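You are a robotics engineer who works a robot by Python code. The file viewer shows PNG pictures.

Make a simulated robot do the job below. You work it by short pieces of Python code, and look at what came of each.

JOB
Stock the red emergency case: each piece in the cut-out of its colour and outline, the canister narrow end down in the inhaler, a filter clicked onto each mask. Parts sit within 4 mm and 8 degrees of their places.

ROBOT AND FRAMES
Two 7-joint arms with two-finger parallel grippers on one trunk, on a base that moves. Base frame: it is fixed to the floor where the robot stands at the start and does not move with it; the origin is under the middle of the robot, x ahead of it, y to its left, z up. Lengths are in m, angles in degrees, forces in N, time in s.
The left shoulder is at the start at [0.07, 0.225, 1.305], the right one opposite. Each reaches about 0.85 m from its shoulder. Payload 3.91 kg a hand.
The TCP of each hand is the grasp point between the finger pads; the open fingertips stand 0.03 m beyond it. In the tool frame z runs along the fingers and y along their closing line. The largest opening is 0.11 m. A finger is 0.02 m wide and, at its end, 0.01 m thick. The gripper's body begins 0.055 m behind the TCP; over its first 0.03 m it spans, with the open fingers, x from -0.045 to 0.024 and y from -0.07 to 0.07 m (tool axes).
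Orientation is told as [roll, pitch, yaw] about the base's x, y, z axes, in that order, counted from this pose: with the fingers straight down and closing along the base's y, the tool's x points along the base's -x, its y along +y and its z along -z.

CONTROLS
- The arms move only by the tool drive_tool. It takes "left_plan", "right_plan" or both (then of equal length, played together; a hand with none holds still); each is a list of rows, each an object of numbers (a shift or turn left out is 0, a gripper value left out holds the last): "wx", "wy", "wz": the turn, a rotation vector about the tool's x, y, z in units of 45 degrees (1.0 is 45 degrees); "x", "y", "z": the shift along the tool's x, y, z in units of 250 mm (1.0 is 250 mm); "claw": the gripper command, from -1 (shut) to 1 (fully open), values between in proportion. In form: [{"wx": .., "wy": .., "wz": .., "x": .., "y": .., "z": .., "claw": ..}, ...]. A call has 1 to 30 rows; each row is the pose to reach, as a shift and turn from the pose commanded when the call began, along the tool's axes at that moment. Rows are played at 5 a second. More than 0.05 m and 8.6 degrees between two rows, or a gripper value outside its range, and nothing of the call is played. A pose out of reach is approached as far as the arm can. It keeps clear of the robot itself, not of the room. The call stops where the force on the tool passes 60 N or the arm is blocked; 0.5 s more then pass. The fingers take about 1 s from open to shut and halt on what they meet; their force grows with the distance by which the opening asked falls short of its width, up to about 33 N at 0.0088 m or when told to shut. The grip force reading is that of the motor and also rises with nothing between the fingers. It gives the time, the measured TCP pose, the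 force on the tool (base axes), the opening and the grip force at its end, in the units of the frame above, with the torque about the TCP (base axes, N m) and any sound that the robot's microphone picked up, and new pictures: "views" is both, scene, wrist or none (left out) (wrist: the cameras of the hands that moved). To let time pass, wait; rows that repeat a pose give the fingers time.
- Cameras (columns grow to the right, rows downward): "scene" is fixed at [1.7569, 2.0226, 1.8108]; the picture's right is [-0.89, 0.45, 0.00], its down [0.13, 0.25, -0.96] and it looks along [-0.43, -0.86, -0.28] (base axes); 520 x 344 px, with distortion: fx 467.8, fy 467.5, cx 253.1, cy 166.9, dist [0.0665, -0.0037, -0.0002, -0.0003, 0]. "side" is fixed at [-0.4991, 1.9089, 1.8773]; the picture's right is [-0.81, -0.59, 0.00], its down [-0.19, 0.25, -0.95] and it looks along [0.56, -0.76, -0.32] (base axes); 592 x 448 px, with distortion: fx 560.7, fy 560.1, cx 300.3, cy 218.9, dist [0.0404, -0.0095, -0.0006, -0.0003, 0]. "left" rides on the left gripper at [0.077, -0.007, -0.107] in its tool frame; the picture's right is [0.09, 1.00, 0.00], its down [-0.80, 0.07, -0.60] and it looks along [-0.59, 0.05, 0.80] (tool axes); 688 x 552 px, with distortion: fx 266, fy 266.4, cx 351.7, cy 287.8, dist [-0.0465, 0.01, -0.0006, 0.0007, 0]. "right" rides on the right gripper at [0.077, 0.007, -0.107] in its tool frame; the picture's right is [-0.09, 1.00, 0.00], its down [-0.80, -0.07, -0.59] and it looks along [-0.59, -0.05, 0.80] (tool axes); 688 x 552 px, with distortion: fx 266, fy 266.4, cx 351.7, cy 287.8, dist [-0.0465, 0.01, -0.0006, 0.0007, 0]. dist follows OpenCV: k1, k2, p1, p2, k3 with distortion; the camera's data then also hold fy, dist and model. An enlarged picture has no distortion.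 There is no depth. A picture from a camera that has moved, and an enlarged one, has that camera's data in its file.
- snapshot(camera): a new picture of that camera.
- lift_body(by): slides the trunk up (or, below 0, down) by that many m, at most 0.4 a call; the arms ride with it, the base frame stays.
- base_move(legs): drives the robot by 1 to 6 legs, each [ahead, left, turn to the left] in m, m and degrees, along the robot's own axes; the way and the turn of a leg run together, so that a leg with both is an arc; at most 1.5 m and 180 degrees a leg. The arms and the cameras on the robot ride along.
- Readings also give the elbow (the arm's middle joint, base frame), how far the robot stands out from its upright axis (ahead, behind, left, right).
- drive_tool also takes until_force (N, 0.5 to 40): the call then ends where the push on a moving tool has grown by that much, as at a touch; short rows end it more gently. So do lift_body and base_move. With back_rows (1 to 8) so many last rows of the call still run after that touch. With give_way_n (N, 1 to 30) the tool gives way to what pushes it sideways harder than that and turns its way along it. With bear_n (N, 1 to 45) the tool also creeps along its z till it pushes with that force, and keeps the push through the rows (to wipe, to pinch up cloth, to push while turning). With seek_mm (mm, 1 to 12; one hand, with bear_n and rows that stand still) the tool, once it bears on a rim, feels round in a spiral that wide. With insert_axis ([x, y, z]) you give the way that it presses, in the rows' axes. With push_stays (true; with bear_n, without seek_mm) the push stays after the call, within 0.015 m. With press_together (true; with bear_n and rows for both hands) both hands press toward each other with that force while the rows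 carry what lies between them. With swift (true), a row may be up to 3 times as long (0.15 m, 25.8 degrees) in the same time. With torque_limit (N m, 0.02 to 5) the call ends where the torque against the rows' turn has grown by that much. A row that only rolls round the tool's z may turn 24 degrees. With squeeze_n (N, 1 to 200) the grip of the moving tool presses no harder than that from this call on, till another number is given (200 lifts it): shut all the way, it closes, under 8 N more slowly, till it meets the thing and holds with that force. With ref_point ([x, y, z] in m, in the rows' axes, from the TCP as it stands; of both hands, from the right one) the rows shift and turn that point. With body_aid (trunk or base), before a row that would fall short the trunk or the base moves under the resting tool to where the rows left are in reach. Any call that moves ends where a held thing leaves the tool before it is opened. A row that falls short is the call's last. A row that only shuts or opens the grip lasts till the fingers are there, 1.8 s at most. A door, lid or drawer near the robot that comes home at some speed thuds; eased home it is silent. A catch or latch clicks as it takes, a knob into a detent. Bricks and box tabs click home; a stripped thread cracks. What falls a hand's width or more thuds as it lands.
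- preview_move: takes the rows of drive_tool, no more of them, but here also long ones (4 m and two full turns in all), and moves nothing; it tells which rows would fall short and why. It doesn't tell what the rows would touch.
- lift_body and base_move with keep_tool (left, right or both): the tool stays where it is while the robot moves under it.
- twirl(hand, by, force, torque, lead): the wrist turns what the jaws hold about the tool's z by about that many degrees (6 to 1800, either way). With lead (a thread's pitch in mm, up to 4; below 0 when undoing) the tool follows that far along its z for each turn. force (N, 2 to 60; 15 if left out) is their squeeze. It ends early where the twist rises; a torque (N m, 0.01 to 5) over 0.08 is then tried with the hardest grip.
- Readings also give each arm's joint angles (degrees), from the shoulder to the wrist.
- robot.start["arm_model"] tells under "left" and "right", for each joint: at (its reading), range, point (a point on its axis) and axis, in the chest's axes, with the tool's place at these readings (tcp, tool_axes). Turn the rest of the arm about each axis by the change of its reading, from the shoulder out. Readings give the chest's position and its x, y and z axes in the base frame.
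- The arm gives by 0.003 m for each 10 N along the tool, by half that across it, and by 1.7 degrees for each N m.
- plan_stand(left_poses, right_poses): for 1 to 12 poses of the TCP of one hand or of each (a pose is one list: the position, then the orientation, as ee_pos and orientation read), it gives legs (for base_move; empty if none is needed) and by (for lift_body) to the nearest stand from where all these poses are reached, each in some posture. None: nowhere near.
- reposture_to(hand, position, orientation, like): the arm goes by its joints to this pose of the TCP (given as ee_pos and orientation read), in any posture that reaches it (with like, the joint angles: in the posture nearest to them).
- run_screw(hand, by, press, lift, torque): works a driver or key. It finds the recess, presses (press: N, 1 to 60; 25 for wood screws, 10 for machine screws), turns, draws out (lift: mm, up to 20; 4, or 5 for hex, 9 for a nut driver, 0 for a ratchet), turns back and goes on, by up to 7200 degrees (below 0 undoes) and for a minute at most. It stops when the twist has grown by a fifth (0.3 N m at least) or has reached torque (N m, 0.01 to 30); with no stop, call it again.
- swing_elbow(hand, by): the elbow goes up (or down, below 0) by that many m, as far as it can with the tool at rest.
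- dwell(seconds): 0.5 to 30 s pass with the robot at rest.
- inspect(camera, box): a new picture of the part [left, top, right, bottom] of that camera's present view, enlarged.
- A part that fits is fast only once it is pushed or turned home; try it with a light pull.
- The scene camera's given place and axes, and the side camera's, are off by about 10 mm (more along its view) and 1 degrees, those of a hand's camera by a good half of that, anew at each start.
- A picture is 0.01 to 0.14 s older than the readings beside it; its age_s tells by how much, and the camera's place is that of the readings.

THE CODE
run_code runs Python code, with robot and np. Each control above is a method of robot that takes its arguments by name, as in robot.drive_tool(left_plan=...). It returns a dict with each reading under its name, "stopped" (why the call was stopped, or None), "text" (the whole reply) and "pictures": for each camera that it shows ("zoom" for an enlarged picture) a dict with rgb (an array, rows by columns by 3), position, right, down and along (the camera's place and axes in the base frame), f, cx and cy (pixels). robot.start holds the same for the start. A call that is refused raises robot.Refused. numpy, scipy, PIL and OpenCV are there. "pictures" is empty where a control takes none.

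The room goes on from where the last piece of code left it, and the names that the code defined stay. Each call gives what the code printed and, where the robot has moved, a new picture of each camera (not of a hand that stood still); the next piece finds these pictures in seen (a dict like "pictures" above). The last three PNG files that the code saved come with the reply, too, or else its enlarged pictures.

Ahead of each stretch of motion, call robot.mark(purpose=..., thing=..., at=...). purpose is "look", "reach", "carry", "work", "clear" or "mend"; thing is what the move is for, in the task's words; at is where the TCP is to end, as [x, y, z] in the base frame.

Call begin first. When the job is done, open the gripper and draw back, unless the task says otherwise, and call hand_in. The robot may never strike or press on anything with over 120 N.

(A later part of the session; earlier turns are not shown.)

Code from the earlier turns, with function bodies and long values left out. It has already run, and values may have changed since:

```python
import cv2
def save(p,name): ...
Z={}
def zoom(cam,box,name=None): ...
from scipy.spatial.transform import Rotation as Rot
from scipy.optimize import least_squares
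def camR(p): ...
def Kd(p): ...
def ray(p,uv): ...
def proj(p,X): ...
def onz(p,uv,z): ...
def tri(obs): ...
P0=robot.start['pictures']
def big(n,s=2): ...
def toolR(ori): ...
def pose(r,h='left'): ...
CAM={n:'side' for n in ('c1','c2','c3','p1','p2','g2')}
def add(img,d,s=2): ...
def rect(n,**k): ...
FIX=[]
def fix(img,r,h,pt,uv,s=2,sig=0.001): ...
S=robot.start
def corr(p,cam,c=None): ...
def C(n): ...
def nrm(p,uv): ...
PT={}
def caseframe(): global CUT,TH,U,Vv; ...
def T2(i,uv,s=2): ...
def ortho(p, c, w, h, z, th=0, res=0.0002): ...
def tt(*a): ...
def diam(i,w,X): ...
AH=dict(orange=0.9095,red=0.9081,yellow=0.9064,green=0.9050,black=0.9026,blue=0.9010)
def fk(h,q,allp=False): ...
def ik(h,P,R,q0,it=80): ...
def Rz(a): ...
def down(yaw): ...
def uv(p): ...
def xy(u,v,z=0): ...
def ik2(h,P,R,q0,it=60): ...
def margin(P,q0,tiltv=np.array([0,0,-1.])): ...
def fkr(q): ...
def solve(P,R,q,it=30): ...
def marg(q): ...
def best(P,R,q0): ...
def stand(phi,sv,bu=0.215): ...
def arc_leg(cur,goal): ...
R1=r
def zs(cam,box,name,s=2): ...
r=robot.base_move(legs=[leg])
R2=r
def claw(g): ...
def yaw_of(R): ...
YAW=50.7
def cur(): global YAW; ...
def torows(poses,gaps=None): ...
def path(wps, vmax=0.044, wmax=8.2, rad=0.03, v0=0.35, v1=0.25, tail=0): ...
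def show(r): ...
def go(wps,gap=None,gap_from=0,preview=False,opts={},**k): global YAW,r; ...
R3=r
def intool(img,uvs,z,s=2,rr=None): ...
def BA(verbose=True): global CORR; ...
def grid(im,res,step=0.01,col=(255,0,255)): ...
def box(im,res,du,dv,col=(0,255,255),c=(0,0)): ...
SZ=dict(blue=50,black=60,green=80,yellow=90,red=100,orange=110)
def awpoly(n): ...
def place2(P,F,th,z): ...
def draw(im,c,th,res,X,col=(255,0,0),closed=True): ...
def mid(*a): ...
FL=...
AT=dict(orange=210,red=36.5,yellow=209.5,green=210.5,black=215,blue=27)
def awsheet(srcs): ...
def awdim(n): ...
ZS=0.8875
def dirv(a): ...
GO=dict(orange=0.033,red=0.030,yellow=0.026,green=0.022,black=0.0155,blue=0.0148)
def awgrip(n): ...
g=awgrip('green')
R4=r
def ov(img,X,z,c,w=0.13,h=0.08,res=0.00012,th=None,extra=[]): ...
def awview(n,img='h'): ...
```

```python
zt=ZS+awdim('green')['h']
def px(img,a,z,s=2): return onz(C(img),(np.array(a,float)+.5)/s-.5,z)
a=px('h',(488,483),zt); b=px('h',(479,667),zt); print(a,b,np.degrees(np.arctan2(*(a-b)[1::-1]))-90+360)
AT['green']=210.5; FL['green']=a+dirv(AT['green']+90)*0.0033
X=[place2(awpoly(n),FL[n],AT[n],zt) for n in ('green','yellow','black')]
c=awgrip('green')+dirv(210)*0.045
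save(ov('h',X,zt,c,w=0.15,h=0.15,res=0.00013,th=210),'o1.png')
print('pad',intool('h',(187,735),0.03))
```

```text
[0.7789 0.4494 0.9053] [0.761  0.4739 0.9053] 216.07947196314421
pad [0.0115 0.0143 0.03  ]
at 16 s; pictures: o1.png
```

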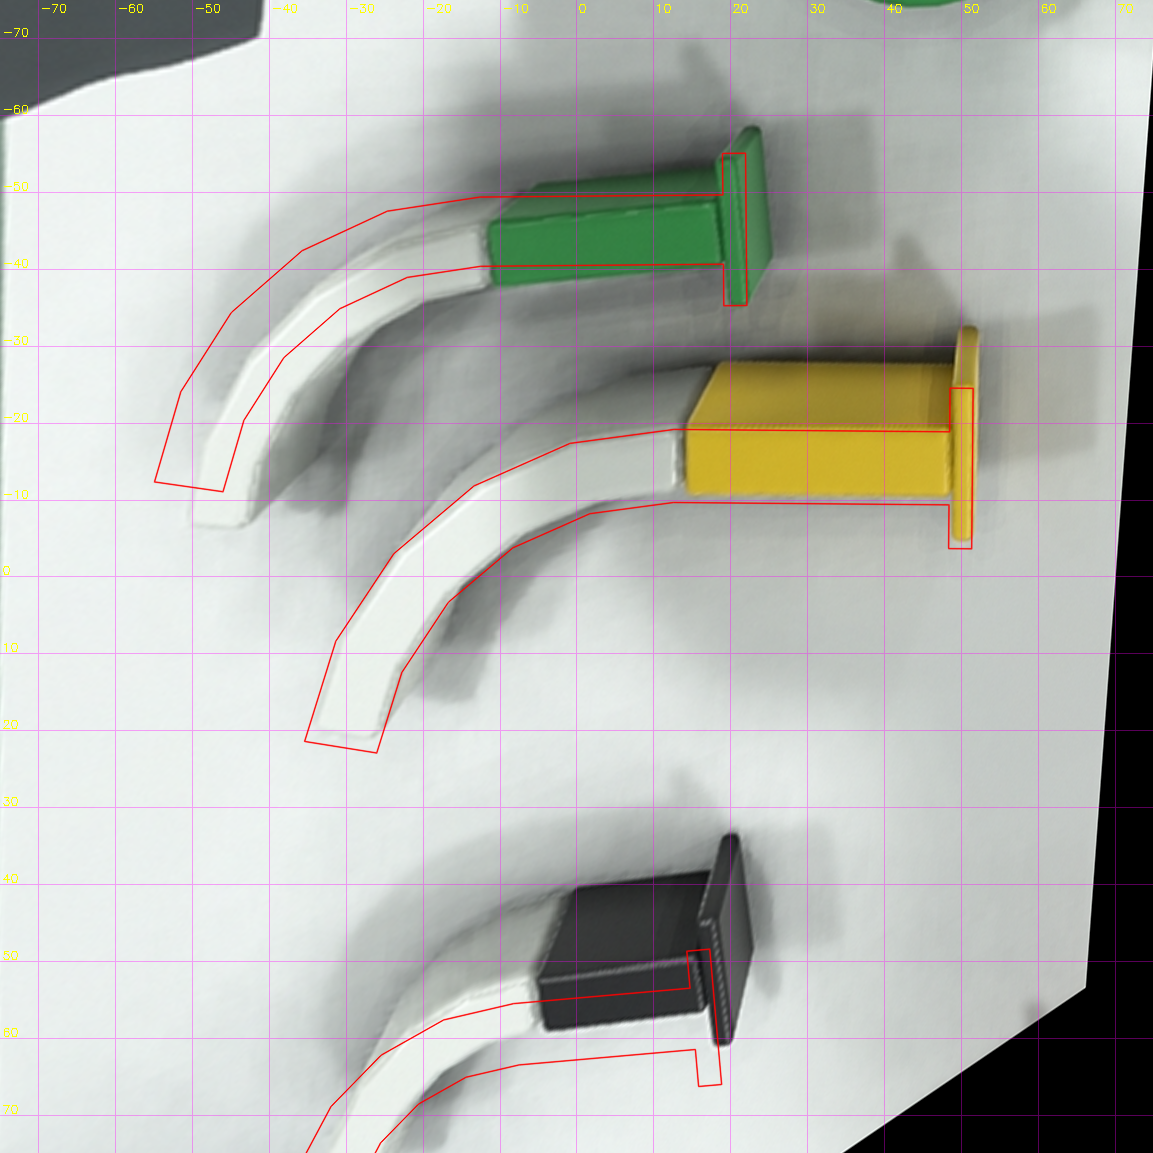

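```python
def mount(img,rr):
    p,R=pose(rr,'right'); q=img; return R.T@(q['position']-p),R.T@camR(q)
for nm,q,rr in (('start',P0['right'],S),('r_a',Z['r_a'],S),('r1',Z['r1'],R1),('r3',Z['r3'],R2),('r4',Z['r4'],R3),('h',Z['h'],R4),('seen',seen['right'] if 'right' in seen else Z['h'],R4)):
    t,M=mount(q,rr); t0,M0=mount(P0['right'],S); print(nm,t,np.degrees(Rot.from_matrix(M@M0.T).as_rotvec()).round(2),q['position'])
```

```text
start [ 0.0775  0.0058 -0.1078] [0. 0. 0.] [ 0.3657 -0.0048  1.2491]
r_a [ 0.0775  0.0058 -0.1078] [0. 0. 0.] [ 0.3657 -0.0048  1.2491]
r1 [ 0.0765  0.0059 -0.1077] [0.17 0.07 0.07] [0.4563 0.3423 1.2497]
r3 [ 0.0773  0.0045 -0.1073] [0.08 0.01 0.06] [0.362  0.863  1.2485]
r4 [ 0.0752  0.0073 -0.1075] [-0.01  0.18  0.05] [0.6495 0.7945 1.1674]
h [ 0.079   0.0062 -0.1083] [0.07 0.1  0.11] [0.8504 0.4424 1.0691]
seen [ 0.079   0.0062 -0.1083] [0.07 0.1  0.11] [0.8504 0.4424 1.0691]
at 16 s; pictures: none, as the robot has not moved
```

```python
MT=np.array([0.077,0.007,-0.107])
MR=Rot.from_matrix([mount(q,rr)[1] for q,rr in ((P0['right'],S),(Z['r1'],R1),(Z['r3'],R2),(Z['r4'],R3),(Z['h'],R4))]).mean().as_matrix()
def camtool(q): 
    R=camR(q)@MR.T; return np.array(q['position'])-R@MT,R
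# re-anchor the right camera on its own pads
FIX=[f for f in FIX if f[0]!='r1']
def fixc(img,pt,a,sig=0.0003):
    p,R=camtool(Z[img]); FIX.append((img,p+R@np.array(pt),(np.array(a,float)+0.5)/2-0.5,sig))
for pt,a in (((0.0095,-0.055,0.03),(500,529)),((-0.0095,-0.055,0.03),(539,635)),((0.0095,0.055,0.03),(1256,465)),((-0.0095,0.055,0.03),(1240,578))): fixc('r1',pt,a)
fixc('r4',(0.0095,-0.0212,0.03),(538,703));fixc('r4',(0.0095,0.0212,0.03),(783,680))
Z['h0']=Z['h'];CAM['h0']='right'; fixc('h0',(0.0095,0.013,0.03),(187,735))
add('h0',dict(filterB=(176,322)))
FIX=[(a,b,c,(0.0016 if CAM[a]!='right' else d)) for a,b,c,d in FIX]
BA();caseframe(); ZF=PT['zfoam']; ZFL=ZF-0.0097
def fuse(ps,ws):
    ws=np.array(ws,float); return np.average([a[0] for a in ps],0,ws),Rot.from_matrix([a[1] for a in ps]).mean(ws).as_matrix()
def setest(target=None):
    global EST
    q=robot.snapshot(camera='right')['pictures']['right']; Z['full']=q
    ps=[pose(r,'right'),camtool(q)]; ws=[1,1.5]
    if target is not None: ps.append(target); ws.append(1.5)
    EST=fuse(ps,ws)
    if target is not None: print('  ee,cam - aim',((ps[0][0]-target[0])*1e3).round(1),((ps[1][0]-target[0])*1e3).round(1),'rot',[np.degrees(Rot.from_matrix(a[1]@target[1].T).as_rotvec()).round(2).tolist() for a in ps[:2]])
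def H(img='h',est=None):
    p,R=est or EST; q=dict(Z[img]); q['position']=p+R@MT; q['right'],q['down'],q['along']=(R@MR).T
    return corr(q,'right')
def cur():
    global YAW
    p,R=EST; y=yaw_of(R); YAW=y+360*round((YAW-y)/360); return p,R,YAW
def play(poses,gaps=None,yaw=None,**opts):
    global r,YAW
    rows=torows(poses,gaps); assert len(rows)<=30,len(rows)
    pv=robot.preview_move(right_plan=rows)
    if 'every row is in reach' not in pv['text']: raise RuntimeError(pv['text'])
    r=robot.drive_tool(right_plan=rows,**opts); show(r)
    if r['stopped'] is None and yaw is not None: YAW=yaw
    setest(poses[-1] if r['stopped'] is None else None); return r
def go(wps,gap=None,gap_from=0,end_gap=None,preview=False,opts={},**k):
    poses,Q=path(wps,**k); gaps=[gap if i>=gap_from else None for i in range(len(poses))]
    if end_gap is not None: poses=poses+[poses[-1]]*2; gaps+=[gap,end_gap]
    if preview: print(len(poses),robot.preview_move(right_plan=torows(poses,gaps))['text']); return
    return play(poses,gaps,Q[-1,3],**opts)
def px(img,a,z,s=2): return onz(H(img),(np.array(a,float)+.5)/s-.5,z)
def ov(img,X,z,c,w=0.13,h=0.08,res=0.00012,th=None,extra=[]):
    im,f=ortho(H(img),c,w,h,z,th,res); im=grid(im,res)
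    for x in X: draw(im,c,th,res,x)
    for x in extra: draw(im,c,th,res,x,(0,255,255))
    return im
setest((np.array([g[0],g[1],0.962]),down(120.5)))
a=px('h',(488,483),zt); AT['green']=216; FL['green']=a+dirv(AT['green']+90)*0.0033
save(awview('green'),'o1.png'); print(EST[0],ZF)
```

```text
scene [-9.5137  2.8753  6.6789] [-0.756   0.4706  0.4686]
side [-0.8834  1.1446  3.4562] [ 0.0591 -0.0334  0.1194]
left [ 1.2075 -5.632   9.3568] [-0.0877  0.2388  0.4018]
right [ 2.1676 -0.2883  7.6745] [ 0.3071 -0.0231  0.2879]
stop [0.3012 0.2717 1.2437] [-0.6 -0.3  0.1] [ 0.02  0.01 -0.02]
stop [0.362  0.863  1.2485] [ 0.  -0.3  1.3] [ 0.03 -0.09 -0.03]
stop [ 0.3657 -0.0048  1.2491] [ 1.   0.6 -0. ] [0.01 0.01 0.01]
stop [0.4563 0.3423 1.2497] [0.2 0.7 0.4] [0.03 0.04 0.04]
stop [0.6495 0.7945 1.1674] [0.1 0.6 0.5] [0.   0.   0.02]
stop [0.8504 0.4424 1.0691] [-1.1 -0.8  0. ] [-0.02  0.03  0.  ]
zfoam 0.9026674451532172 rms 0.4547630800914377
big [('l_b', 'black_fh', np.float64(2.1))]
fix [('g3', [0.0, 1.1, -0.4]), ('g3', [0.6, 1.3, -0.1]), ('g3', [-0.4, -0.5, -0.5]), ('g3', [1.0, -0.9, 0.2]), ('g1', [-0.0, -0.2, 0.6]), ('g1', [-0.1, -0.0, 0.2]), ('g1', [-0.8, -0.1, 1.7]), ('g2', [1.0, 0.4, 0.2]), ('g2', [1.3, 0.4, 0.6]), ('g2', [0.3, 0.4, -0.7]), ('g4', [-1.4, 0.4, 1.5]), ('g4', [-1.0, -0.0, 1.8]), ('r1', [-0.1, 0.2, -0.1]), ('r1', [-0.1, 0.2, -0.1]), ('r1', [-0.0, -0.1, -0.1]), ('r1', [0.2, 0.0, 0.1]), ('r4', [-0.4, 0.2, -0.0]), ('r4', [0.5, -0.0, 0.1]), ('h0', [0.7, 0.4, -0.0])]
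orange uv 0.762 0.6088 size 60.4 108.0
red uv 0.7592 0.7257 size 55.5 99.2
yellow uv 0.7591 0.8405 size 50.8 89.5
green uv 0.842 0.6007 size 46.3 80.1
black uv 0.8421 0.6907 size 36.4 61.2
blue uv 0.8423 0.7655 size 32.3 52.2
inh uv 0.8991 0.7584 size 32.7 51.0
brown uv 0.9519 0.6156 size 32.4 127.5
grey uv 0.9551 0.7435 size 28.5 102.8
TH 9.041760336269988
  ee,cam - aim [ 0.5  0.6 -0.6] [ 2.3 -0.8  0.6] rot [[0.34, 0.2, 0.6], [0.33, 0.18, 0.55]]
[0.815  0.5132 0.9621] 0.9026674451532172
at 16 s; pictures: o1.png
```

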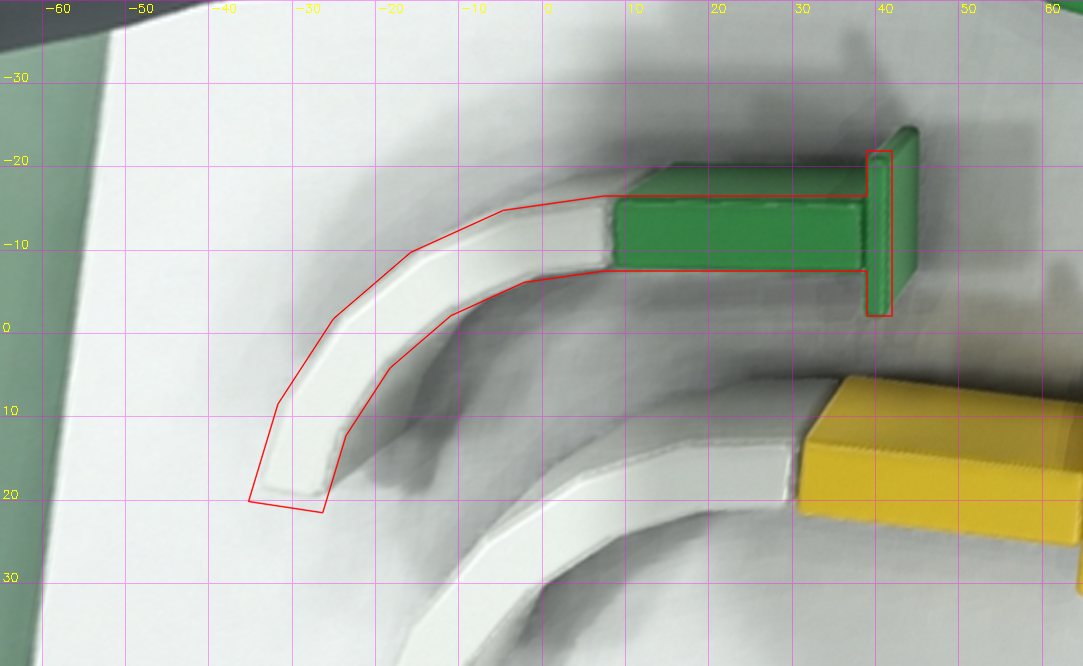

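```python
ZS=ZF-0.0158
g=awgrip('green'); zg=ZS+0.0107+0.03
robot.mark(purpose='reach',thing='green airway',at=[float(g[0]),float(g[1]),zg])
go([(g[0],g[1],zg+0.026,-234),(g[0],g[1],zg,-234)],gap=0.02,end_gap=0,rad=0.014,vmax=0.022,v1=0.2,opts=dict(squeeze_n=15))
zs('right',[270,170,450,350],'h')
zs('scene',[270,218,330,258],'s')
```

```text
t 18.6 stopped None pos [0.7667, 0.4661, 0.9264] [-0.1, 0.2, 126.0] F [0.5, -0.6, 0.7] T [0.02, 0.0, 0.0] gap 0.0082 grip 22.1 q [102.0, 98.3, -121.4, 92.4, -70.3, -2.8, 8.7]
  | right_mean force: [0.03, -0.1, 0.0] / right joints allow a turn about the tool's z of: [160.0, -180.0]
  ee,cam - aim [-0.7 -0.2 -1.2] [ 0.1 -1.6 -0.4] rot [[-0.1, -0.2, 0.0], [-0.01, -0.2, -0.04]]
at 19 s; pictures: scene, right, side, h.png, s.png
```

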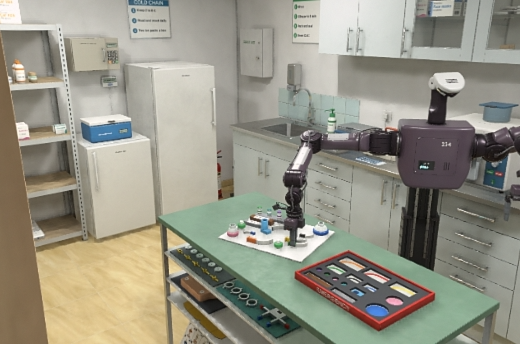

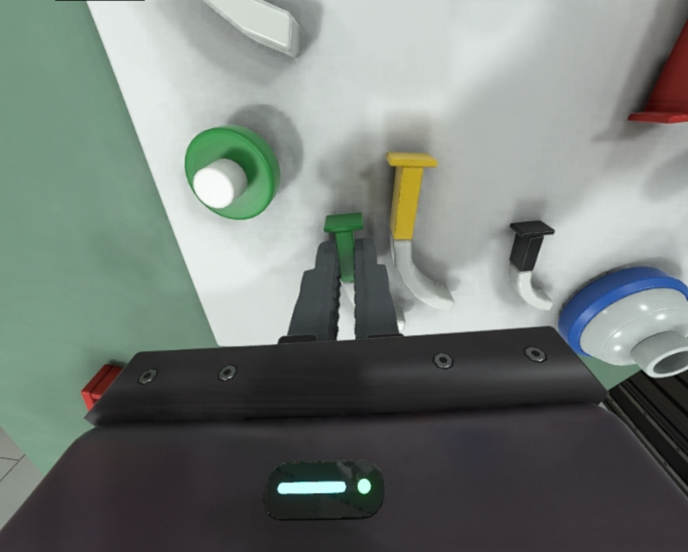

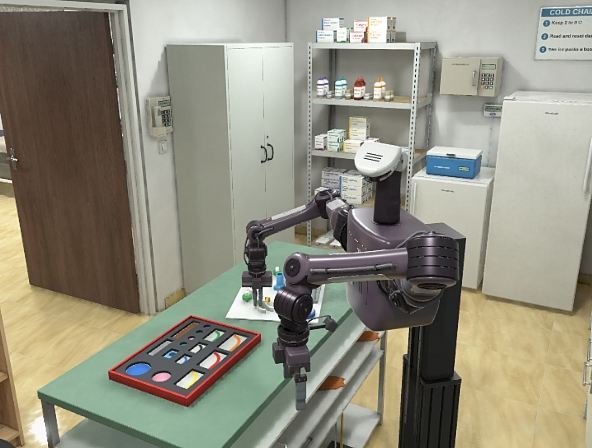

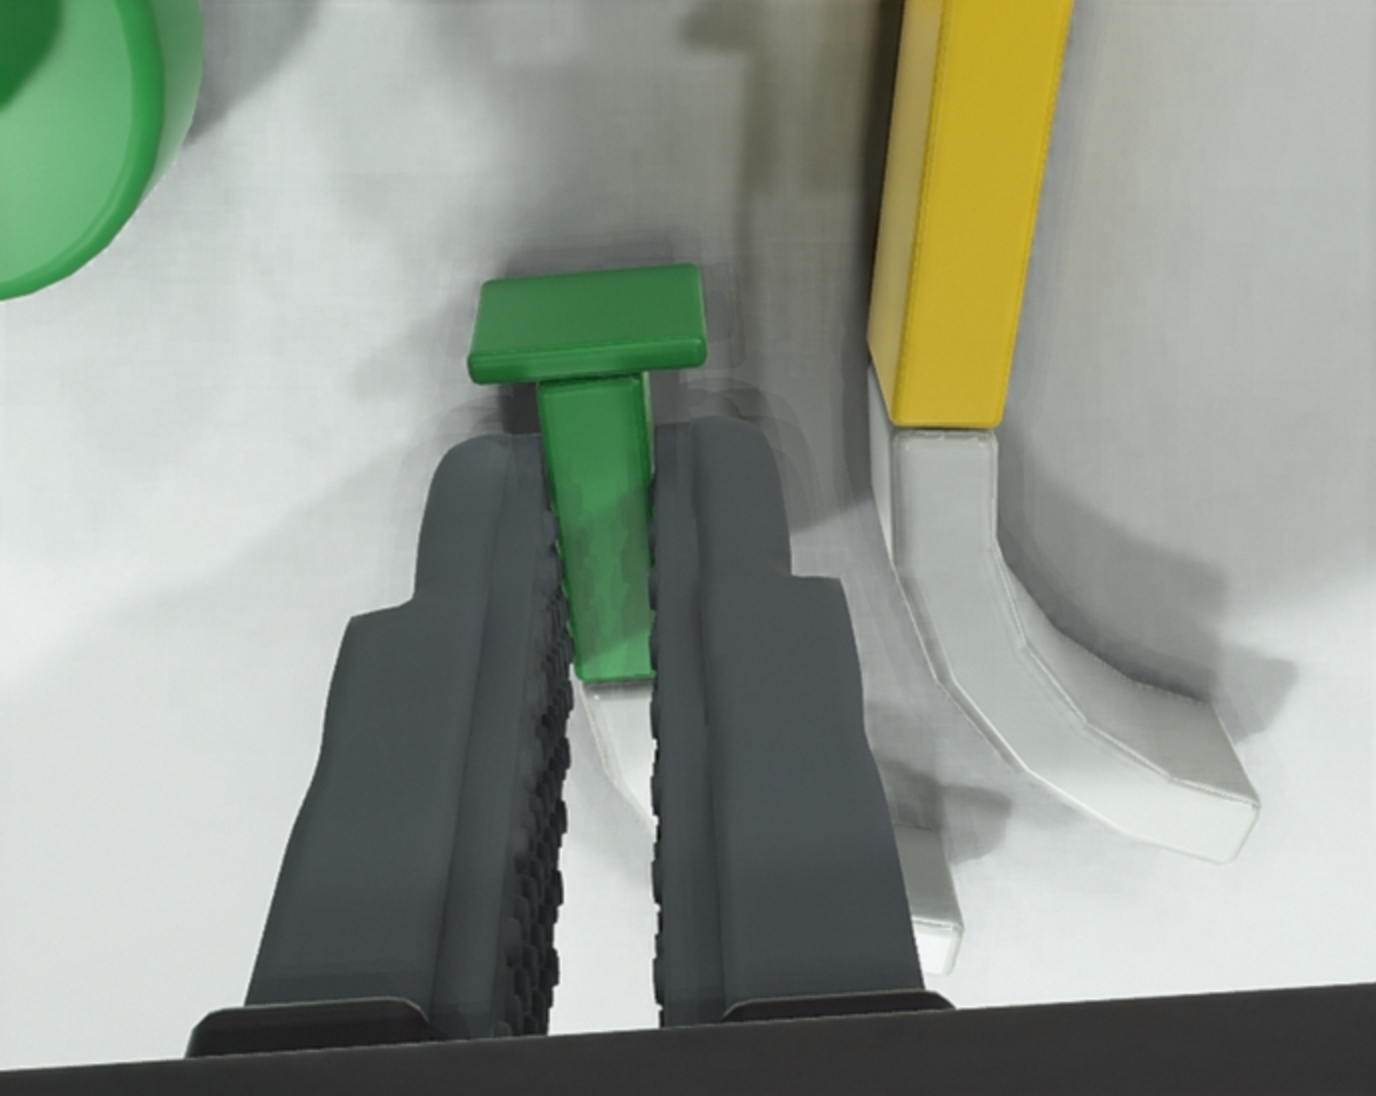

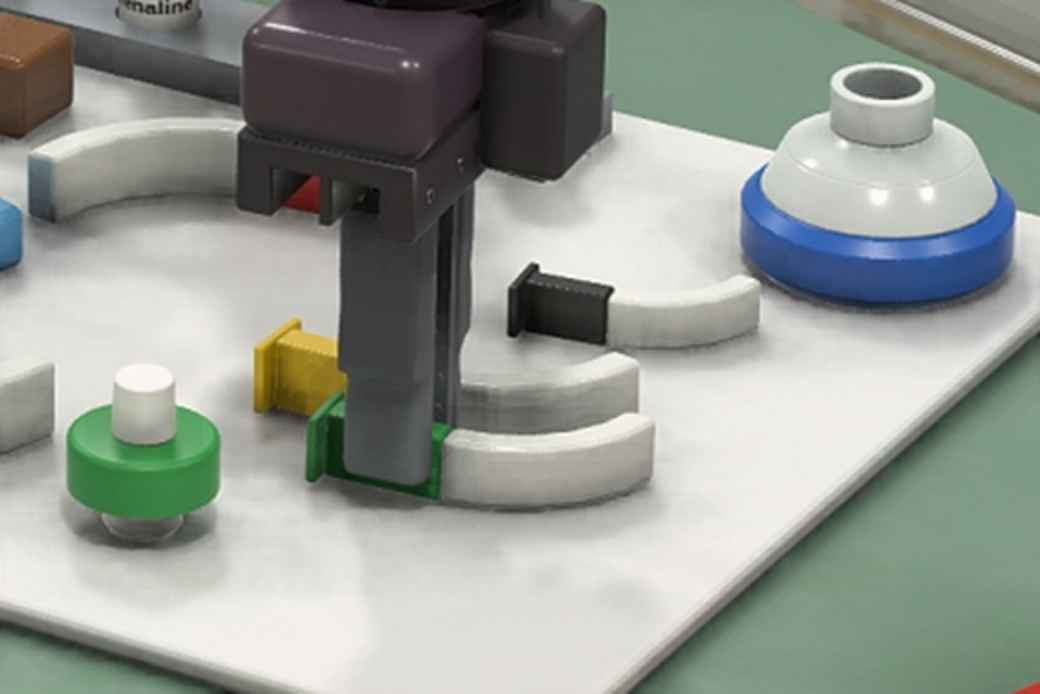

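```python
def heldview(n,off=(0,0),dth=0,img='h'):
    # piece in the hand: flange middle at tool (GO+off0, off1), its top at tool z = HZ
    p,R,y=cur(); sgn=1 if n in('green','yellow','orange','black') else -1
    F=p+R@np.array([sgn*GO[n]+off[0],off[1],HZ]); th=y+90*sgn+dth
    X=place2(awpoly(n),F,th,F[2]); c=F-dirv(th+90)*0.03+dirv(th)*0.012
    return ov(img,[X],F[2],c,w=0.1,h=0.064,res=0.0001,th=th,extra=[])
HZ=EST[0][2]-(ZS+awdim('green')['h']); print(HZ)
im=heldview('green')
p,R,y=cur(); F=p+R@np.array([GO['green'],0,HZ]); c=F-dirv(y+180)*0.03+dirv(y+90)*0.012
im2=ov('h',[place2(awpoly('green'),F,y+90,ZS)],ZS,c,w=0.1,h=0.064,res=0.0001,th=y+90)
save(np.vstack([im,im2]),'o1.png')
```

```text
0.022452592055376752
at 19 s; pictures: o1.png
```

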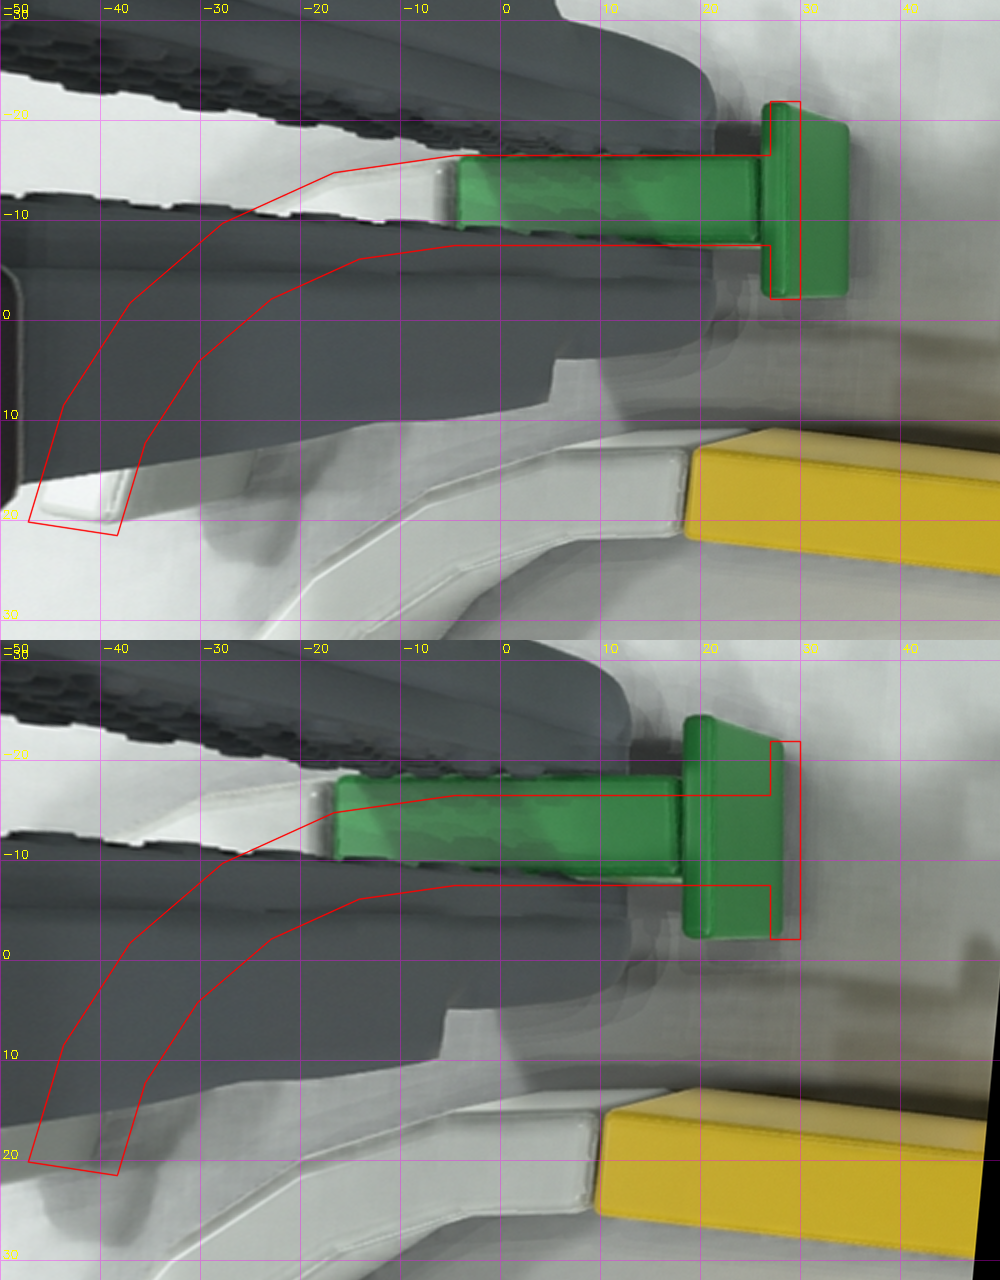

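```python
from scipy.ndimage import map_coordinates
U=dirv(9.0);Vv=dirv(99.0)
HOLE={'purple':0.0124,'green':0.0124,'pink':0.0124,'teal':0.0124,'bluemask':0.0388,'pinkmask':0.0292}
def edges():
    E=[]
    for n,c in CUT.items():
        for d,e,a,b in ((U,Vv,c['du'],c['dv']),(Vv,U,c['dv'],c['du'])):
            for s in (1,-1):
                for t in np.arange(-b/2+0.003,b/2-0.002,0.003): E.append((np.append(c['c'][:2],ZF)+s*d*a/2+e*t,s*d))
    for n,rad in HOLE.items():
        for a in np.arange(0,360,np.degrees(0.003/rad)): E.append((np.append(PT['h_'+n][:2],ZF)+rad*dirv(a),dirv(a)))
    return np.array([e[0] for e in E]),np.array([e[1] for e in E])
PLACED=[]   # point sets (world) of things that hide the foam
def corners(lo,hi): return np.array([[x,y,z] for x in(lo[0],hi[0]) for y in(lo[1],hi[1]) for z in(lo[2],hi[2])])
def hidden(q,held):
    p,R=EST; g=r['right_finger_gap']/2; m=np.zeros(q['rgb'].shape[:2],np.uint8)
    sets=[p+corners((-.012,s*(g-.001),-.06),(.012,s*(g+.018),.032))@R.T for s in(1,-1)]+[p+corners((-.045,-.08,-.08),(.026,.08,-.052))@R.T]+list(held)+PLACED
    for X in sets:
        if ((X-q['position'])@q['along']).min()<0.005: continue
        cv2.fillConvexPoly(m,cv2.convexHull(np.clip(proj(q,X),-5000,5000).astype(np.int32)),1)
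    return cv2.dilate(m,np.ones((9,9),np.uint8))
def casefit(img='h',held=[],apply=True):
    global EST
    X,N=edges(); est0=EST; est=EST; rgb=Z[img]['rgb'].astype(float); m=hidden(H(img),held); Hh,Ww=m.shape
    ok=(X-H(img)['position'])@H(img)['along']>0.05; X,N=X[ok],N[ok]
    for rng in (0.004,0.0018):
        q=H(img,est); ts=np.arange(rng+0.001,-rng,-0.0001); pts=proj(q,(X[:,None]+ts[None,:,None]*N[:,None]).reshape(-1,3)).reshape(len(X),len(ts),2); ob=[]
        for k in range(len(X)):
            a=pts[k]
            if a.min()<2 or a[:,0].max()>Ww-3 or a[:,1].max()>Hh-3 or m[a[:,1].astype(int),a[:,0].astype(int)].any(): continue
            c=np.stack([map_coordinates(rgb[...,j],[a[:,1],a[:,0]],order=1) for j in range(3)],1); f=c[:10].mean(0)
            if c[:10].std(0).max()>4 or not(40<f.mean()<115) or np.ptp(f)>22: continue
            d=np.linalg.norm(c-f,axis=1); j=np.argmax(d>28)
            if j<10 or j>len(ts)-8: continue
            pk=j
            while pk<min(j+10,len(ts)-1) and d[pk+1]>d[pk]: pk+=1
            i=pk
            while d[i]>d[pk]/2: i-=1
            w=(d[pk]/2-d[i])/(d[i+1]-d[i]); ob.append((k,a[i]*(1-w)+a[i+1]*w))
        idx=[o[0] for o in ob]; Vn=np.array([nrm(Z[img],o[1]) for o in ob])
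        def mk(x): return est0[0]+x[:3],Rot.from_rotvec(x[3:6]).as_matrix()@est0[1]
        def res(x):
            q=H(img,mk(x)); v=Vn@camR(q).T; P=q['position']+v*((ZF-q['position'][2])/v[:,2])[:,None]
            return np.sum((P-X[idx])*N[idx],1)-x[6]
        s=least_squares(lambda x:np.concatenate([res(x)/0.0004,x[:3]/0.0015,x[3:5]/0.001,x[5:6]/0.003,x[6:]/0.0003]),np.zeros(7),loss='soft_l1',x_scale=0.001); est=mk(s.x)
    e=res(s.x); print('casefit n',len(idx),'shift mm',(s.x[:3]*1e3).round(2),'rot',np.degrees(s.x[3:6]).round(2),'bias',round(s.x[6]*1e3,2),'mad',round(np.median(abs(e))*1e3,2))
    if apply: EST=est
def cutpoly(n,z=None):
    c=CUT[n]; return np.array([np.append(c['c'][:2],z or ZF)+a*U*c['du']/2+b*Vv*c['dv']/2 for a,b in((1,1),(1,-1),(-1,-1),(-1,1))])
def awF(n):
    P=awpoly(n); m=(P.max(0)+P.min(0))/2; return CUT[n]['c']-m[0]*U-m[1]*Vv
def awheld(n,off):
    p,R,y=cur(); sgn=1 if n in('green','yellow','orange','black') else -1
    F=p+R@np.array([sgn*GO[n]+off[0],off[1],HZ]); X=place2(awpoly(n),F,y+90*sgn,F[2]); return np.vstack([X,X-[0,0,awdim(n)['h']]])
def awtarget(n,off):
    sgn=1 if n in('green','yellow','orange','black') else -1; yaw=-81 if sgn>0 else -261
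    t=awF(n)-down(yaw)@np.array([sgn*GO[n]+off[0],off[1],0]); return t,yaw
def carry(t,yaw,zh,zc,**k):
    p,R,y=cur(); return go([(p[0],p[1],zc,y+0.04*(yaw-y)),(t[0],t[1],zc,yaw),(t[0],t[1],zh,yaw)],rad=k.pop('rad',0.03),**k)
n='green'; OFF=(-0.0006,0); t,yw=awtarget(n,OFF); HB=HZ+awdim(n)['h']
robot.mark(purpose='carry',thing='green airway',at=[float(t[0]),float(t[1]),float(ZFL+HB)])
carry(t,yw,ZF+0.007+HB,0.985,v0=0.3,v1=0.22)
zs('right',[150,20,560,350],'h'); casefit(held=[awheld(n,OFF)])
save(ov('h',[cutpoly(k) for k in CUT],ZF,CUT[n]['c']+0.03*Vv,w=0.2,h=0.16,res=0.00016,th=9),'o1.png')
print('err',((t-EST[0])*1e3).round(1),cur()[2])
```

```text
t 24.3 stopped None pos [0.7215, 0.7421, 0.9487] [0.1, 0.1, -81.0] F [0.0, -0.8, -0.3] T [0.0, 0.01, -0.01] gap 0.0082 grip 21.9 q [96.4, 56.7, -116.3, 87.7, -68.9, 4.1, -107.3]
  | right joints allow a turn about the tool's z of: [280.0, -70.0]
  ee,cam - aim [-1.3  1.4 -1.2] [-0.1  0.6  0.7] rot [[0.11, -0.08, -0.0], [0.02, -0.14, -0.05]]
casefit n 347 shift mm [ 0.48 -0.04  2.02] rot [ 0.2  -0.06 -0.06] bias 0.07 mad 0.16
err [ -0.1  -0.5 -49.2] -81.0764024140764
at 24 s; pictures: scene, right, side, h.png, o1.png
```

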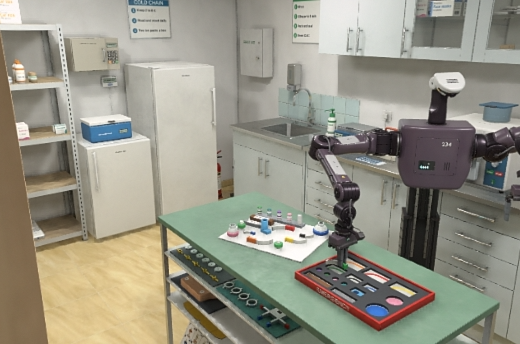

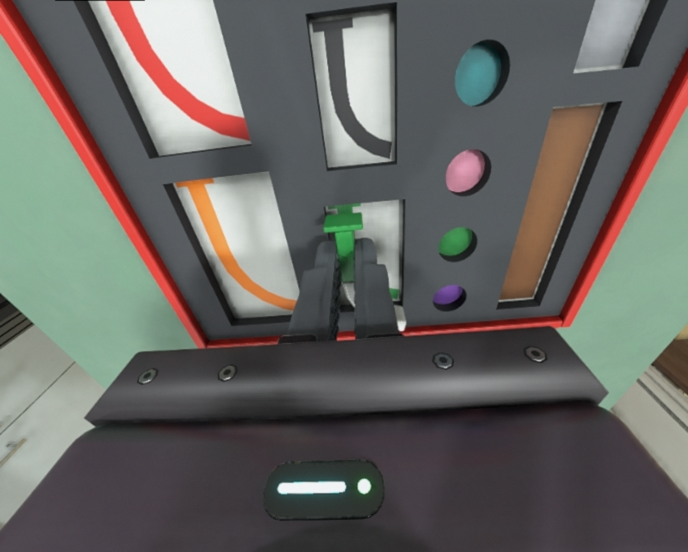

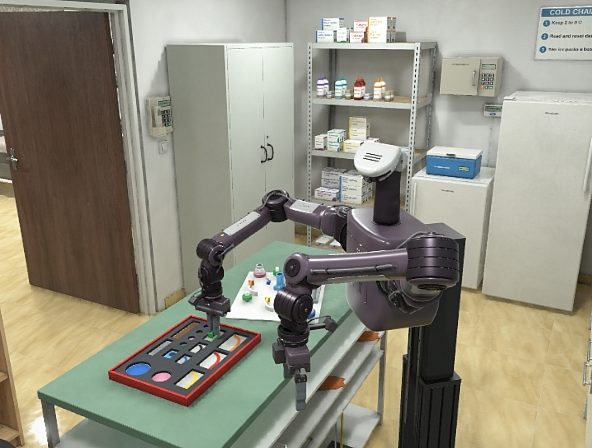

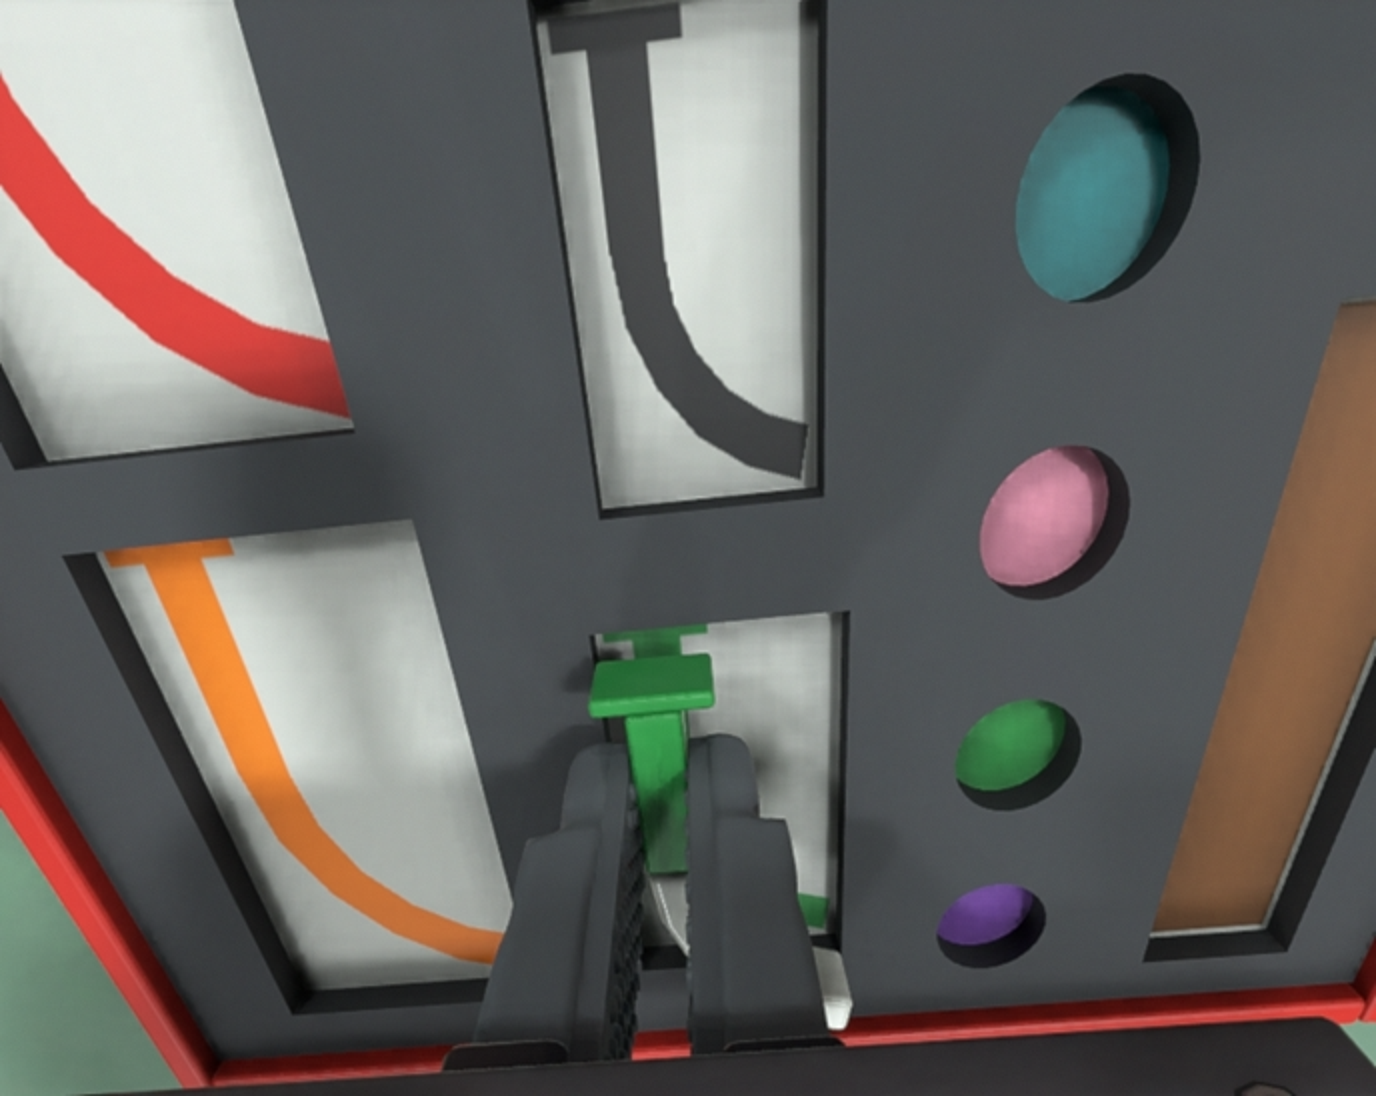

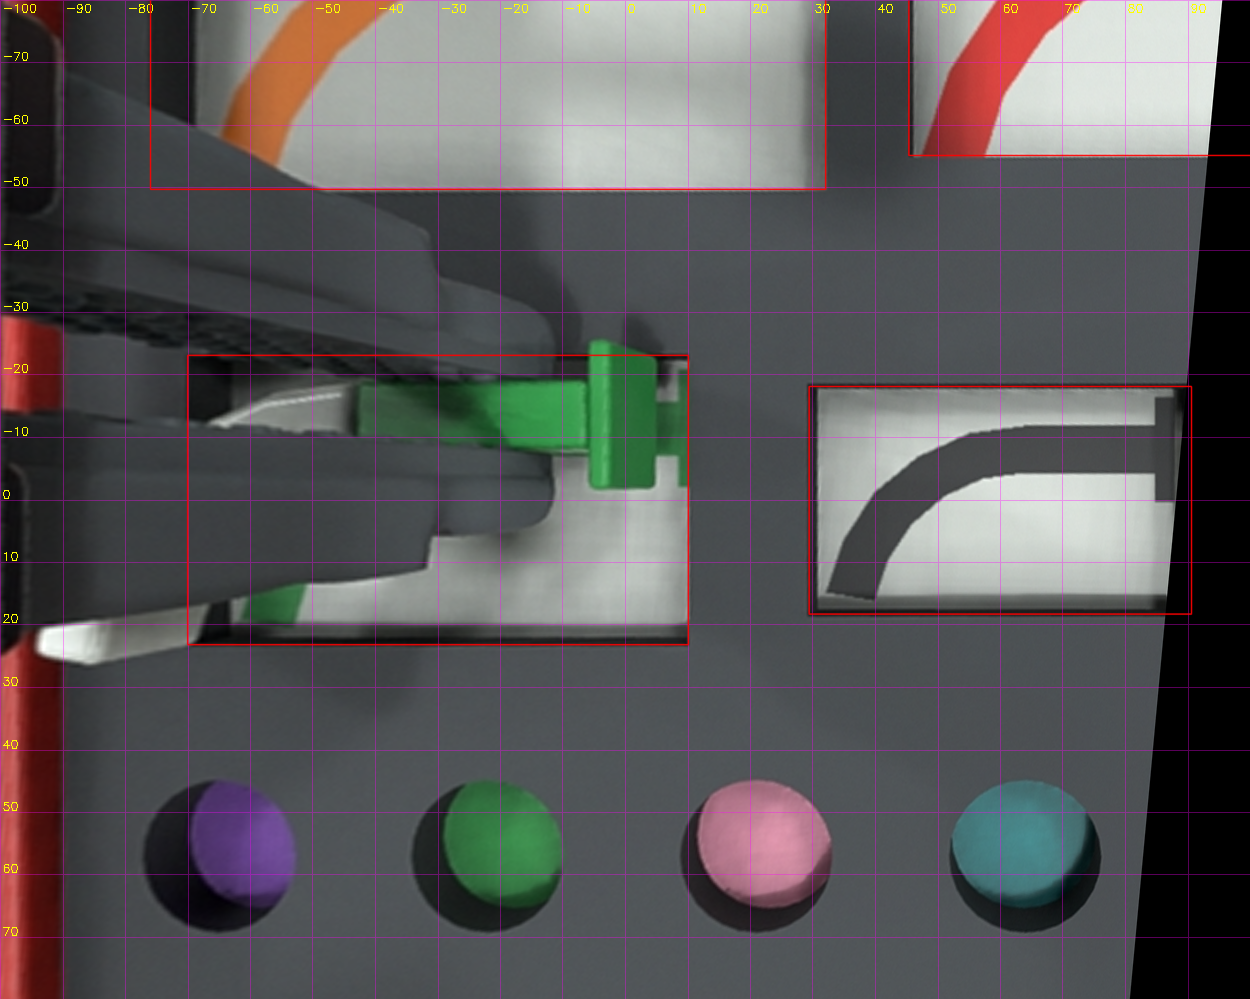

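```python
def mark3(name,cam,X,w=36,sets=[],s=2):
    u0,v0=proj(corr(P0[cam],cam),X)[0]; h=w*(0.66 if cam=='scene' else 0.757)
    zoom(cam,[int(u0-w/2),int(v0-h/2),int(u0+w/2),int(v0+h/2)],name); CAM[name]=cam
    im=cv2.resize(Z[name]['rgb'],None,fx=s,fy=s,interpolation=cv2.INTER_CUBIC)
    for A in sets: cv2.polylines(im,[np.round(((proj(C(name),A)+.5)*s-.5)*16).astype(np.int32)],True,(255,0,0),1,cv2.LINE_AA,4)
    save(im,name+'.png')
def tips():
    p,R=EST; g=r['right_finger_gap']/2
    return [p+np.array([(-.01,s*g,.03),(.01,s*g,.03),(.01,s*(g+.01),.03),(-.01,s*(g+.01),.03)])@R.T for s in(1,-1)]
A=awheld(n,OFF); k=len(A)//2
for cam in('side','scene'): mark3('m_'+cam,cam,EST[0]-[0,0,0.035]-0.015*Vv,w=44,sets=tips()+[A[:k],cutpoly(n)])
```

```text
at 24 s; pictures: m_side.png, m_scene.png
```

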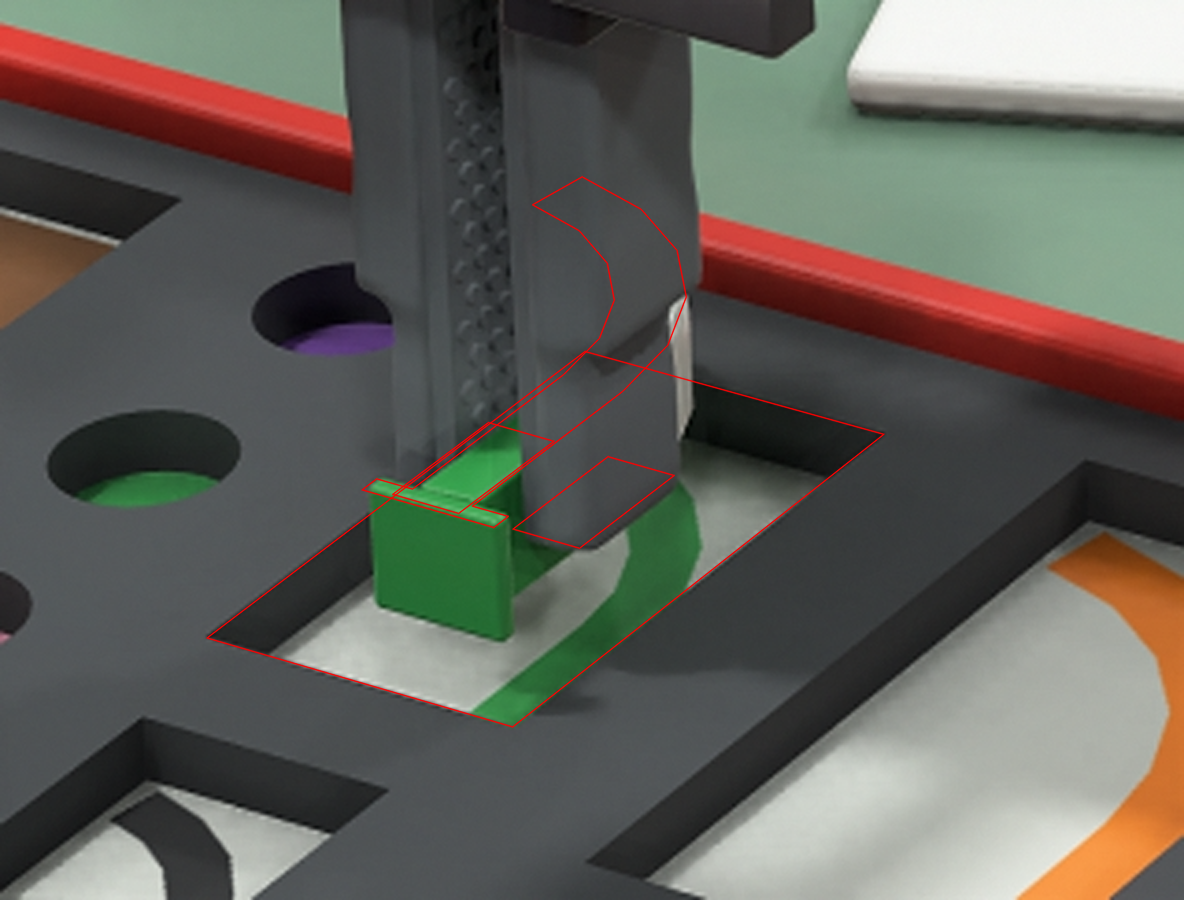

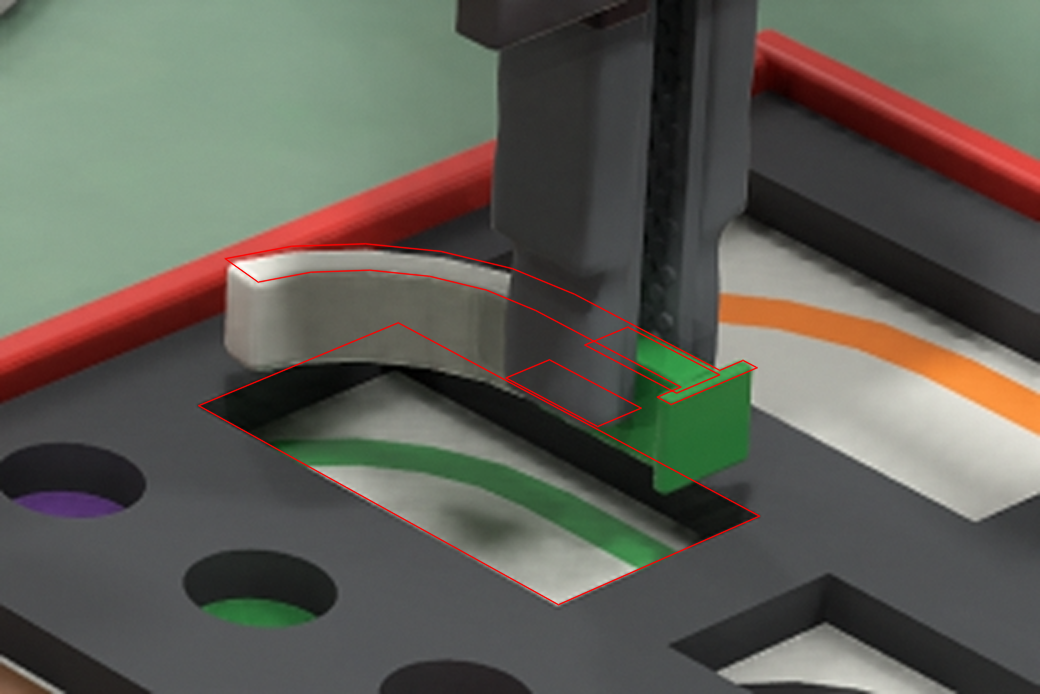

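```python
OFF=(-0.0010,0); t,yw=awtarget(n,OFF)
def lower(t,yw,z,force=4,step=0.004,first=0.004):
    p,R,y=cur(); k=max(2,int(np.ceil((p[2]-first-z)/step)))
    zs_=[p[2]-first*0.4,p[2]-first]+list(np.linspace(p[2]-first,z+0.0012,k+1)[1:])+[z]
    poses=[(np.array([t[0],t[1],a]),down(yw)) for a in zs_]
    return play(poses,None,yw,until_force=force)
lower(t,yw,ZFL+HB+0.0005)
zs('right',[150,20,560,350],'h',1); casefit(held=[awheld(n,OFF)]); print('err',((t-EST[0])[:2]*1e3).round(1),'bottom over floor',round((EST[0][2]-HB-ZFL)*1e3,1))
A=awheld(n,OFF)
mark3('h','scene',EST[0]-[0,0,0.035]-0.015*Vv,w=44)
```

```text
t 26.2 stopped None pos [0.722, 0.7418, 0.9342] [0.2, 0.1, -81.0] F [-0.5, 0.2, 0.2] T [0.02, 0.02, 0.01] gap 0.0082 grip 21.3 q [94.3, 55.9, -116.6, 86.5, -66.8, 3.5, -107.5]
  | right joints allow a turn about the tool's z of: [290.0, -70.0]
  ee,cam - aim [-0.7  0.7  0.5] [-1.2  0.9 -0.8] rot [[0.13, -0.18, -0.0], [0.13, -0.29, 0.05]]
casefit n 283 shift mm [ 0.44 -0.29  1.54] rot [ 0.14 -0.09 -0.06] bias 0.04 mad 0.15
err [ 0.2 -0.2] bottom over floor 1.9
at 26 s; pictures: scene, right, side, h.png
```

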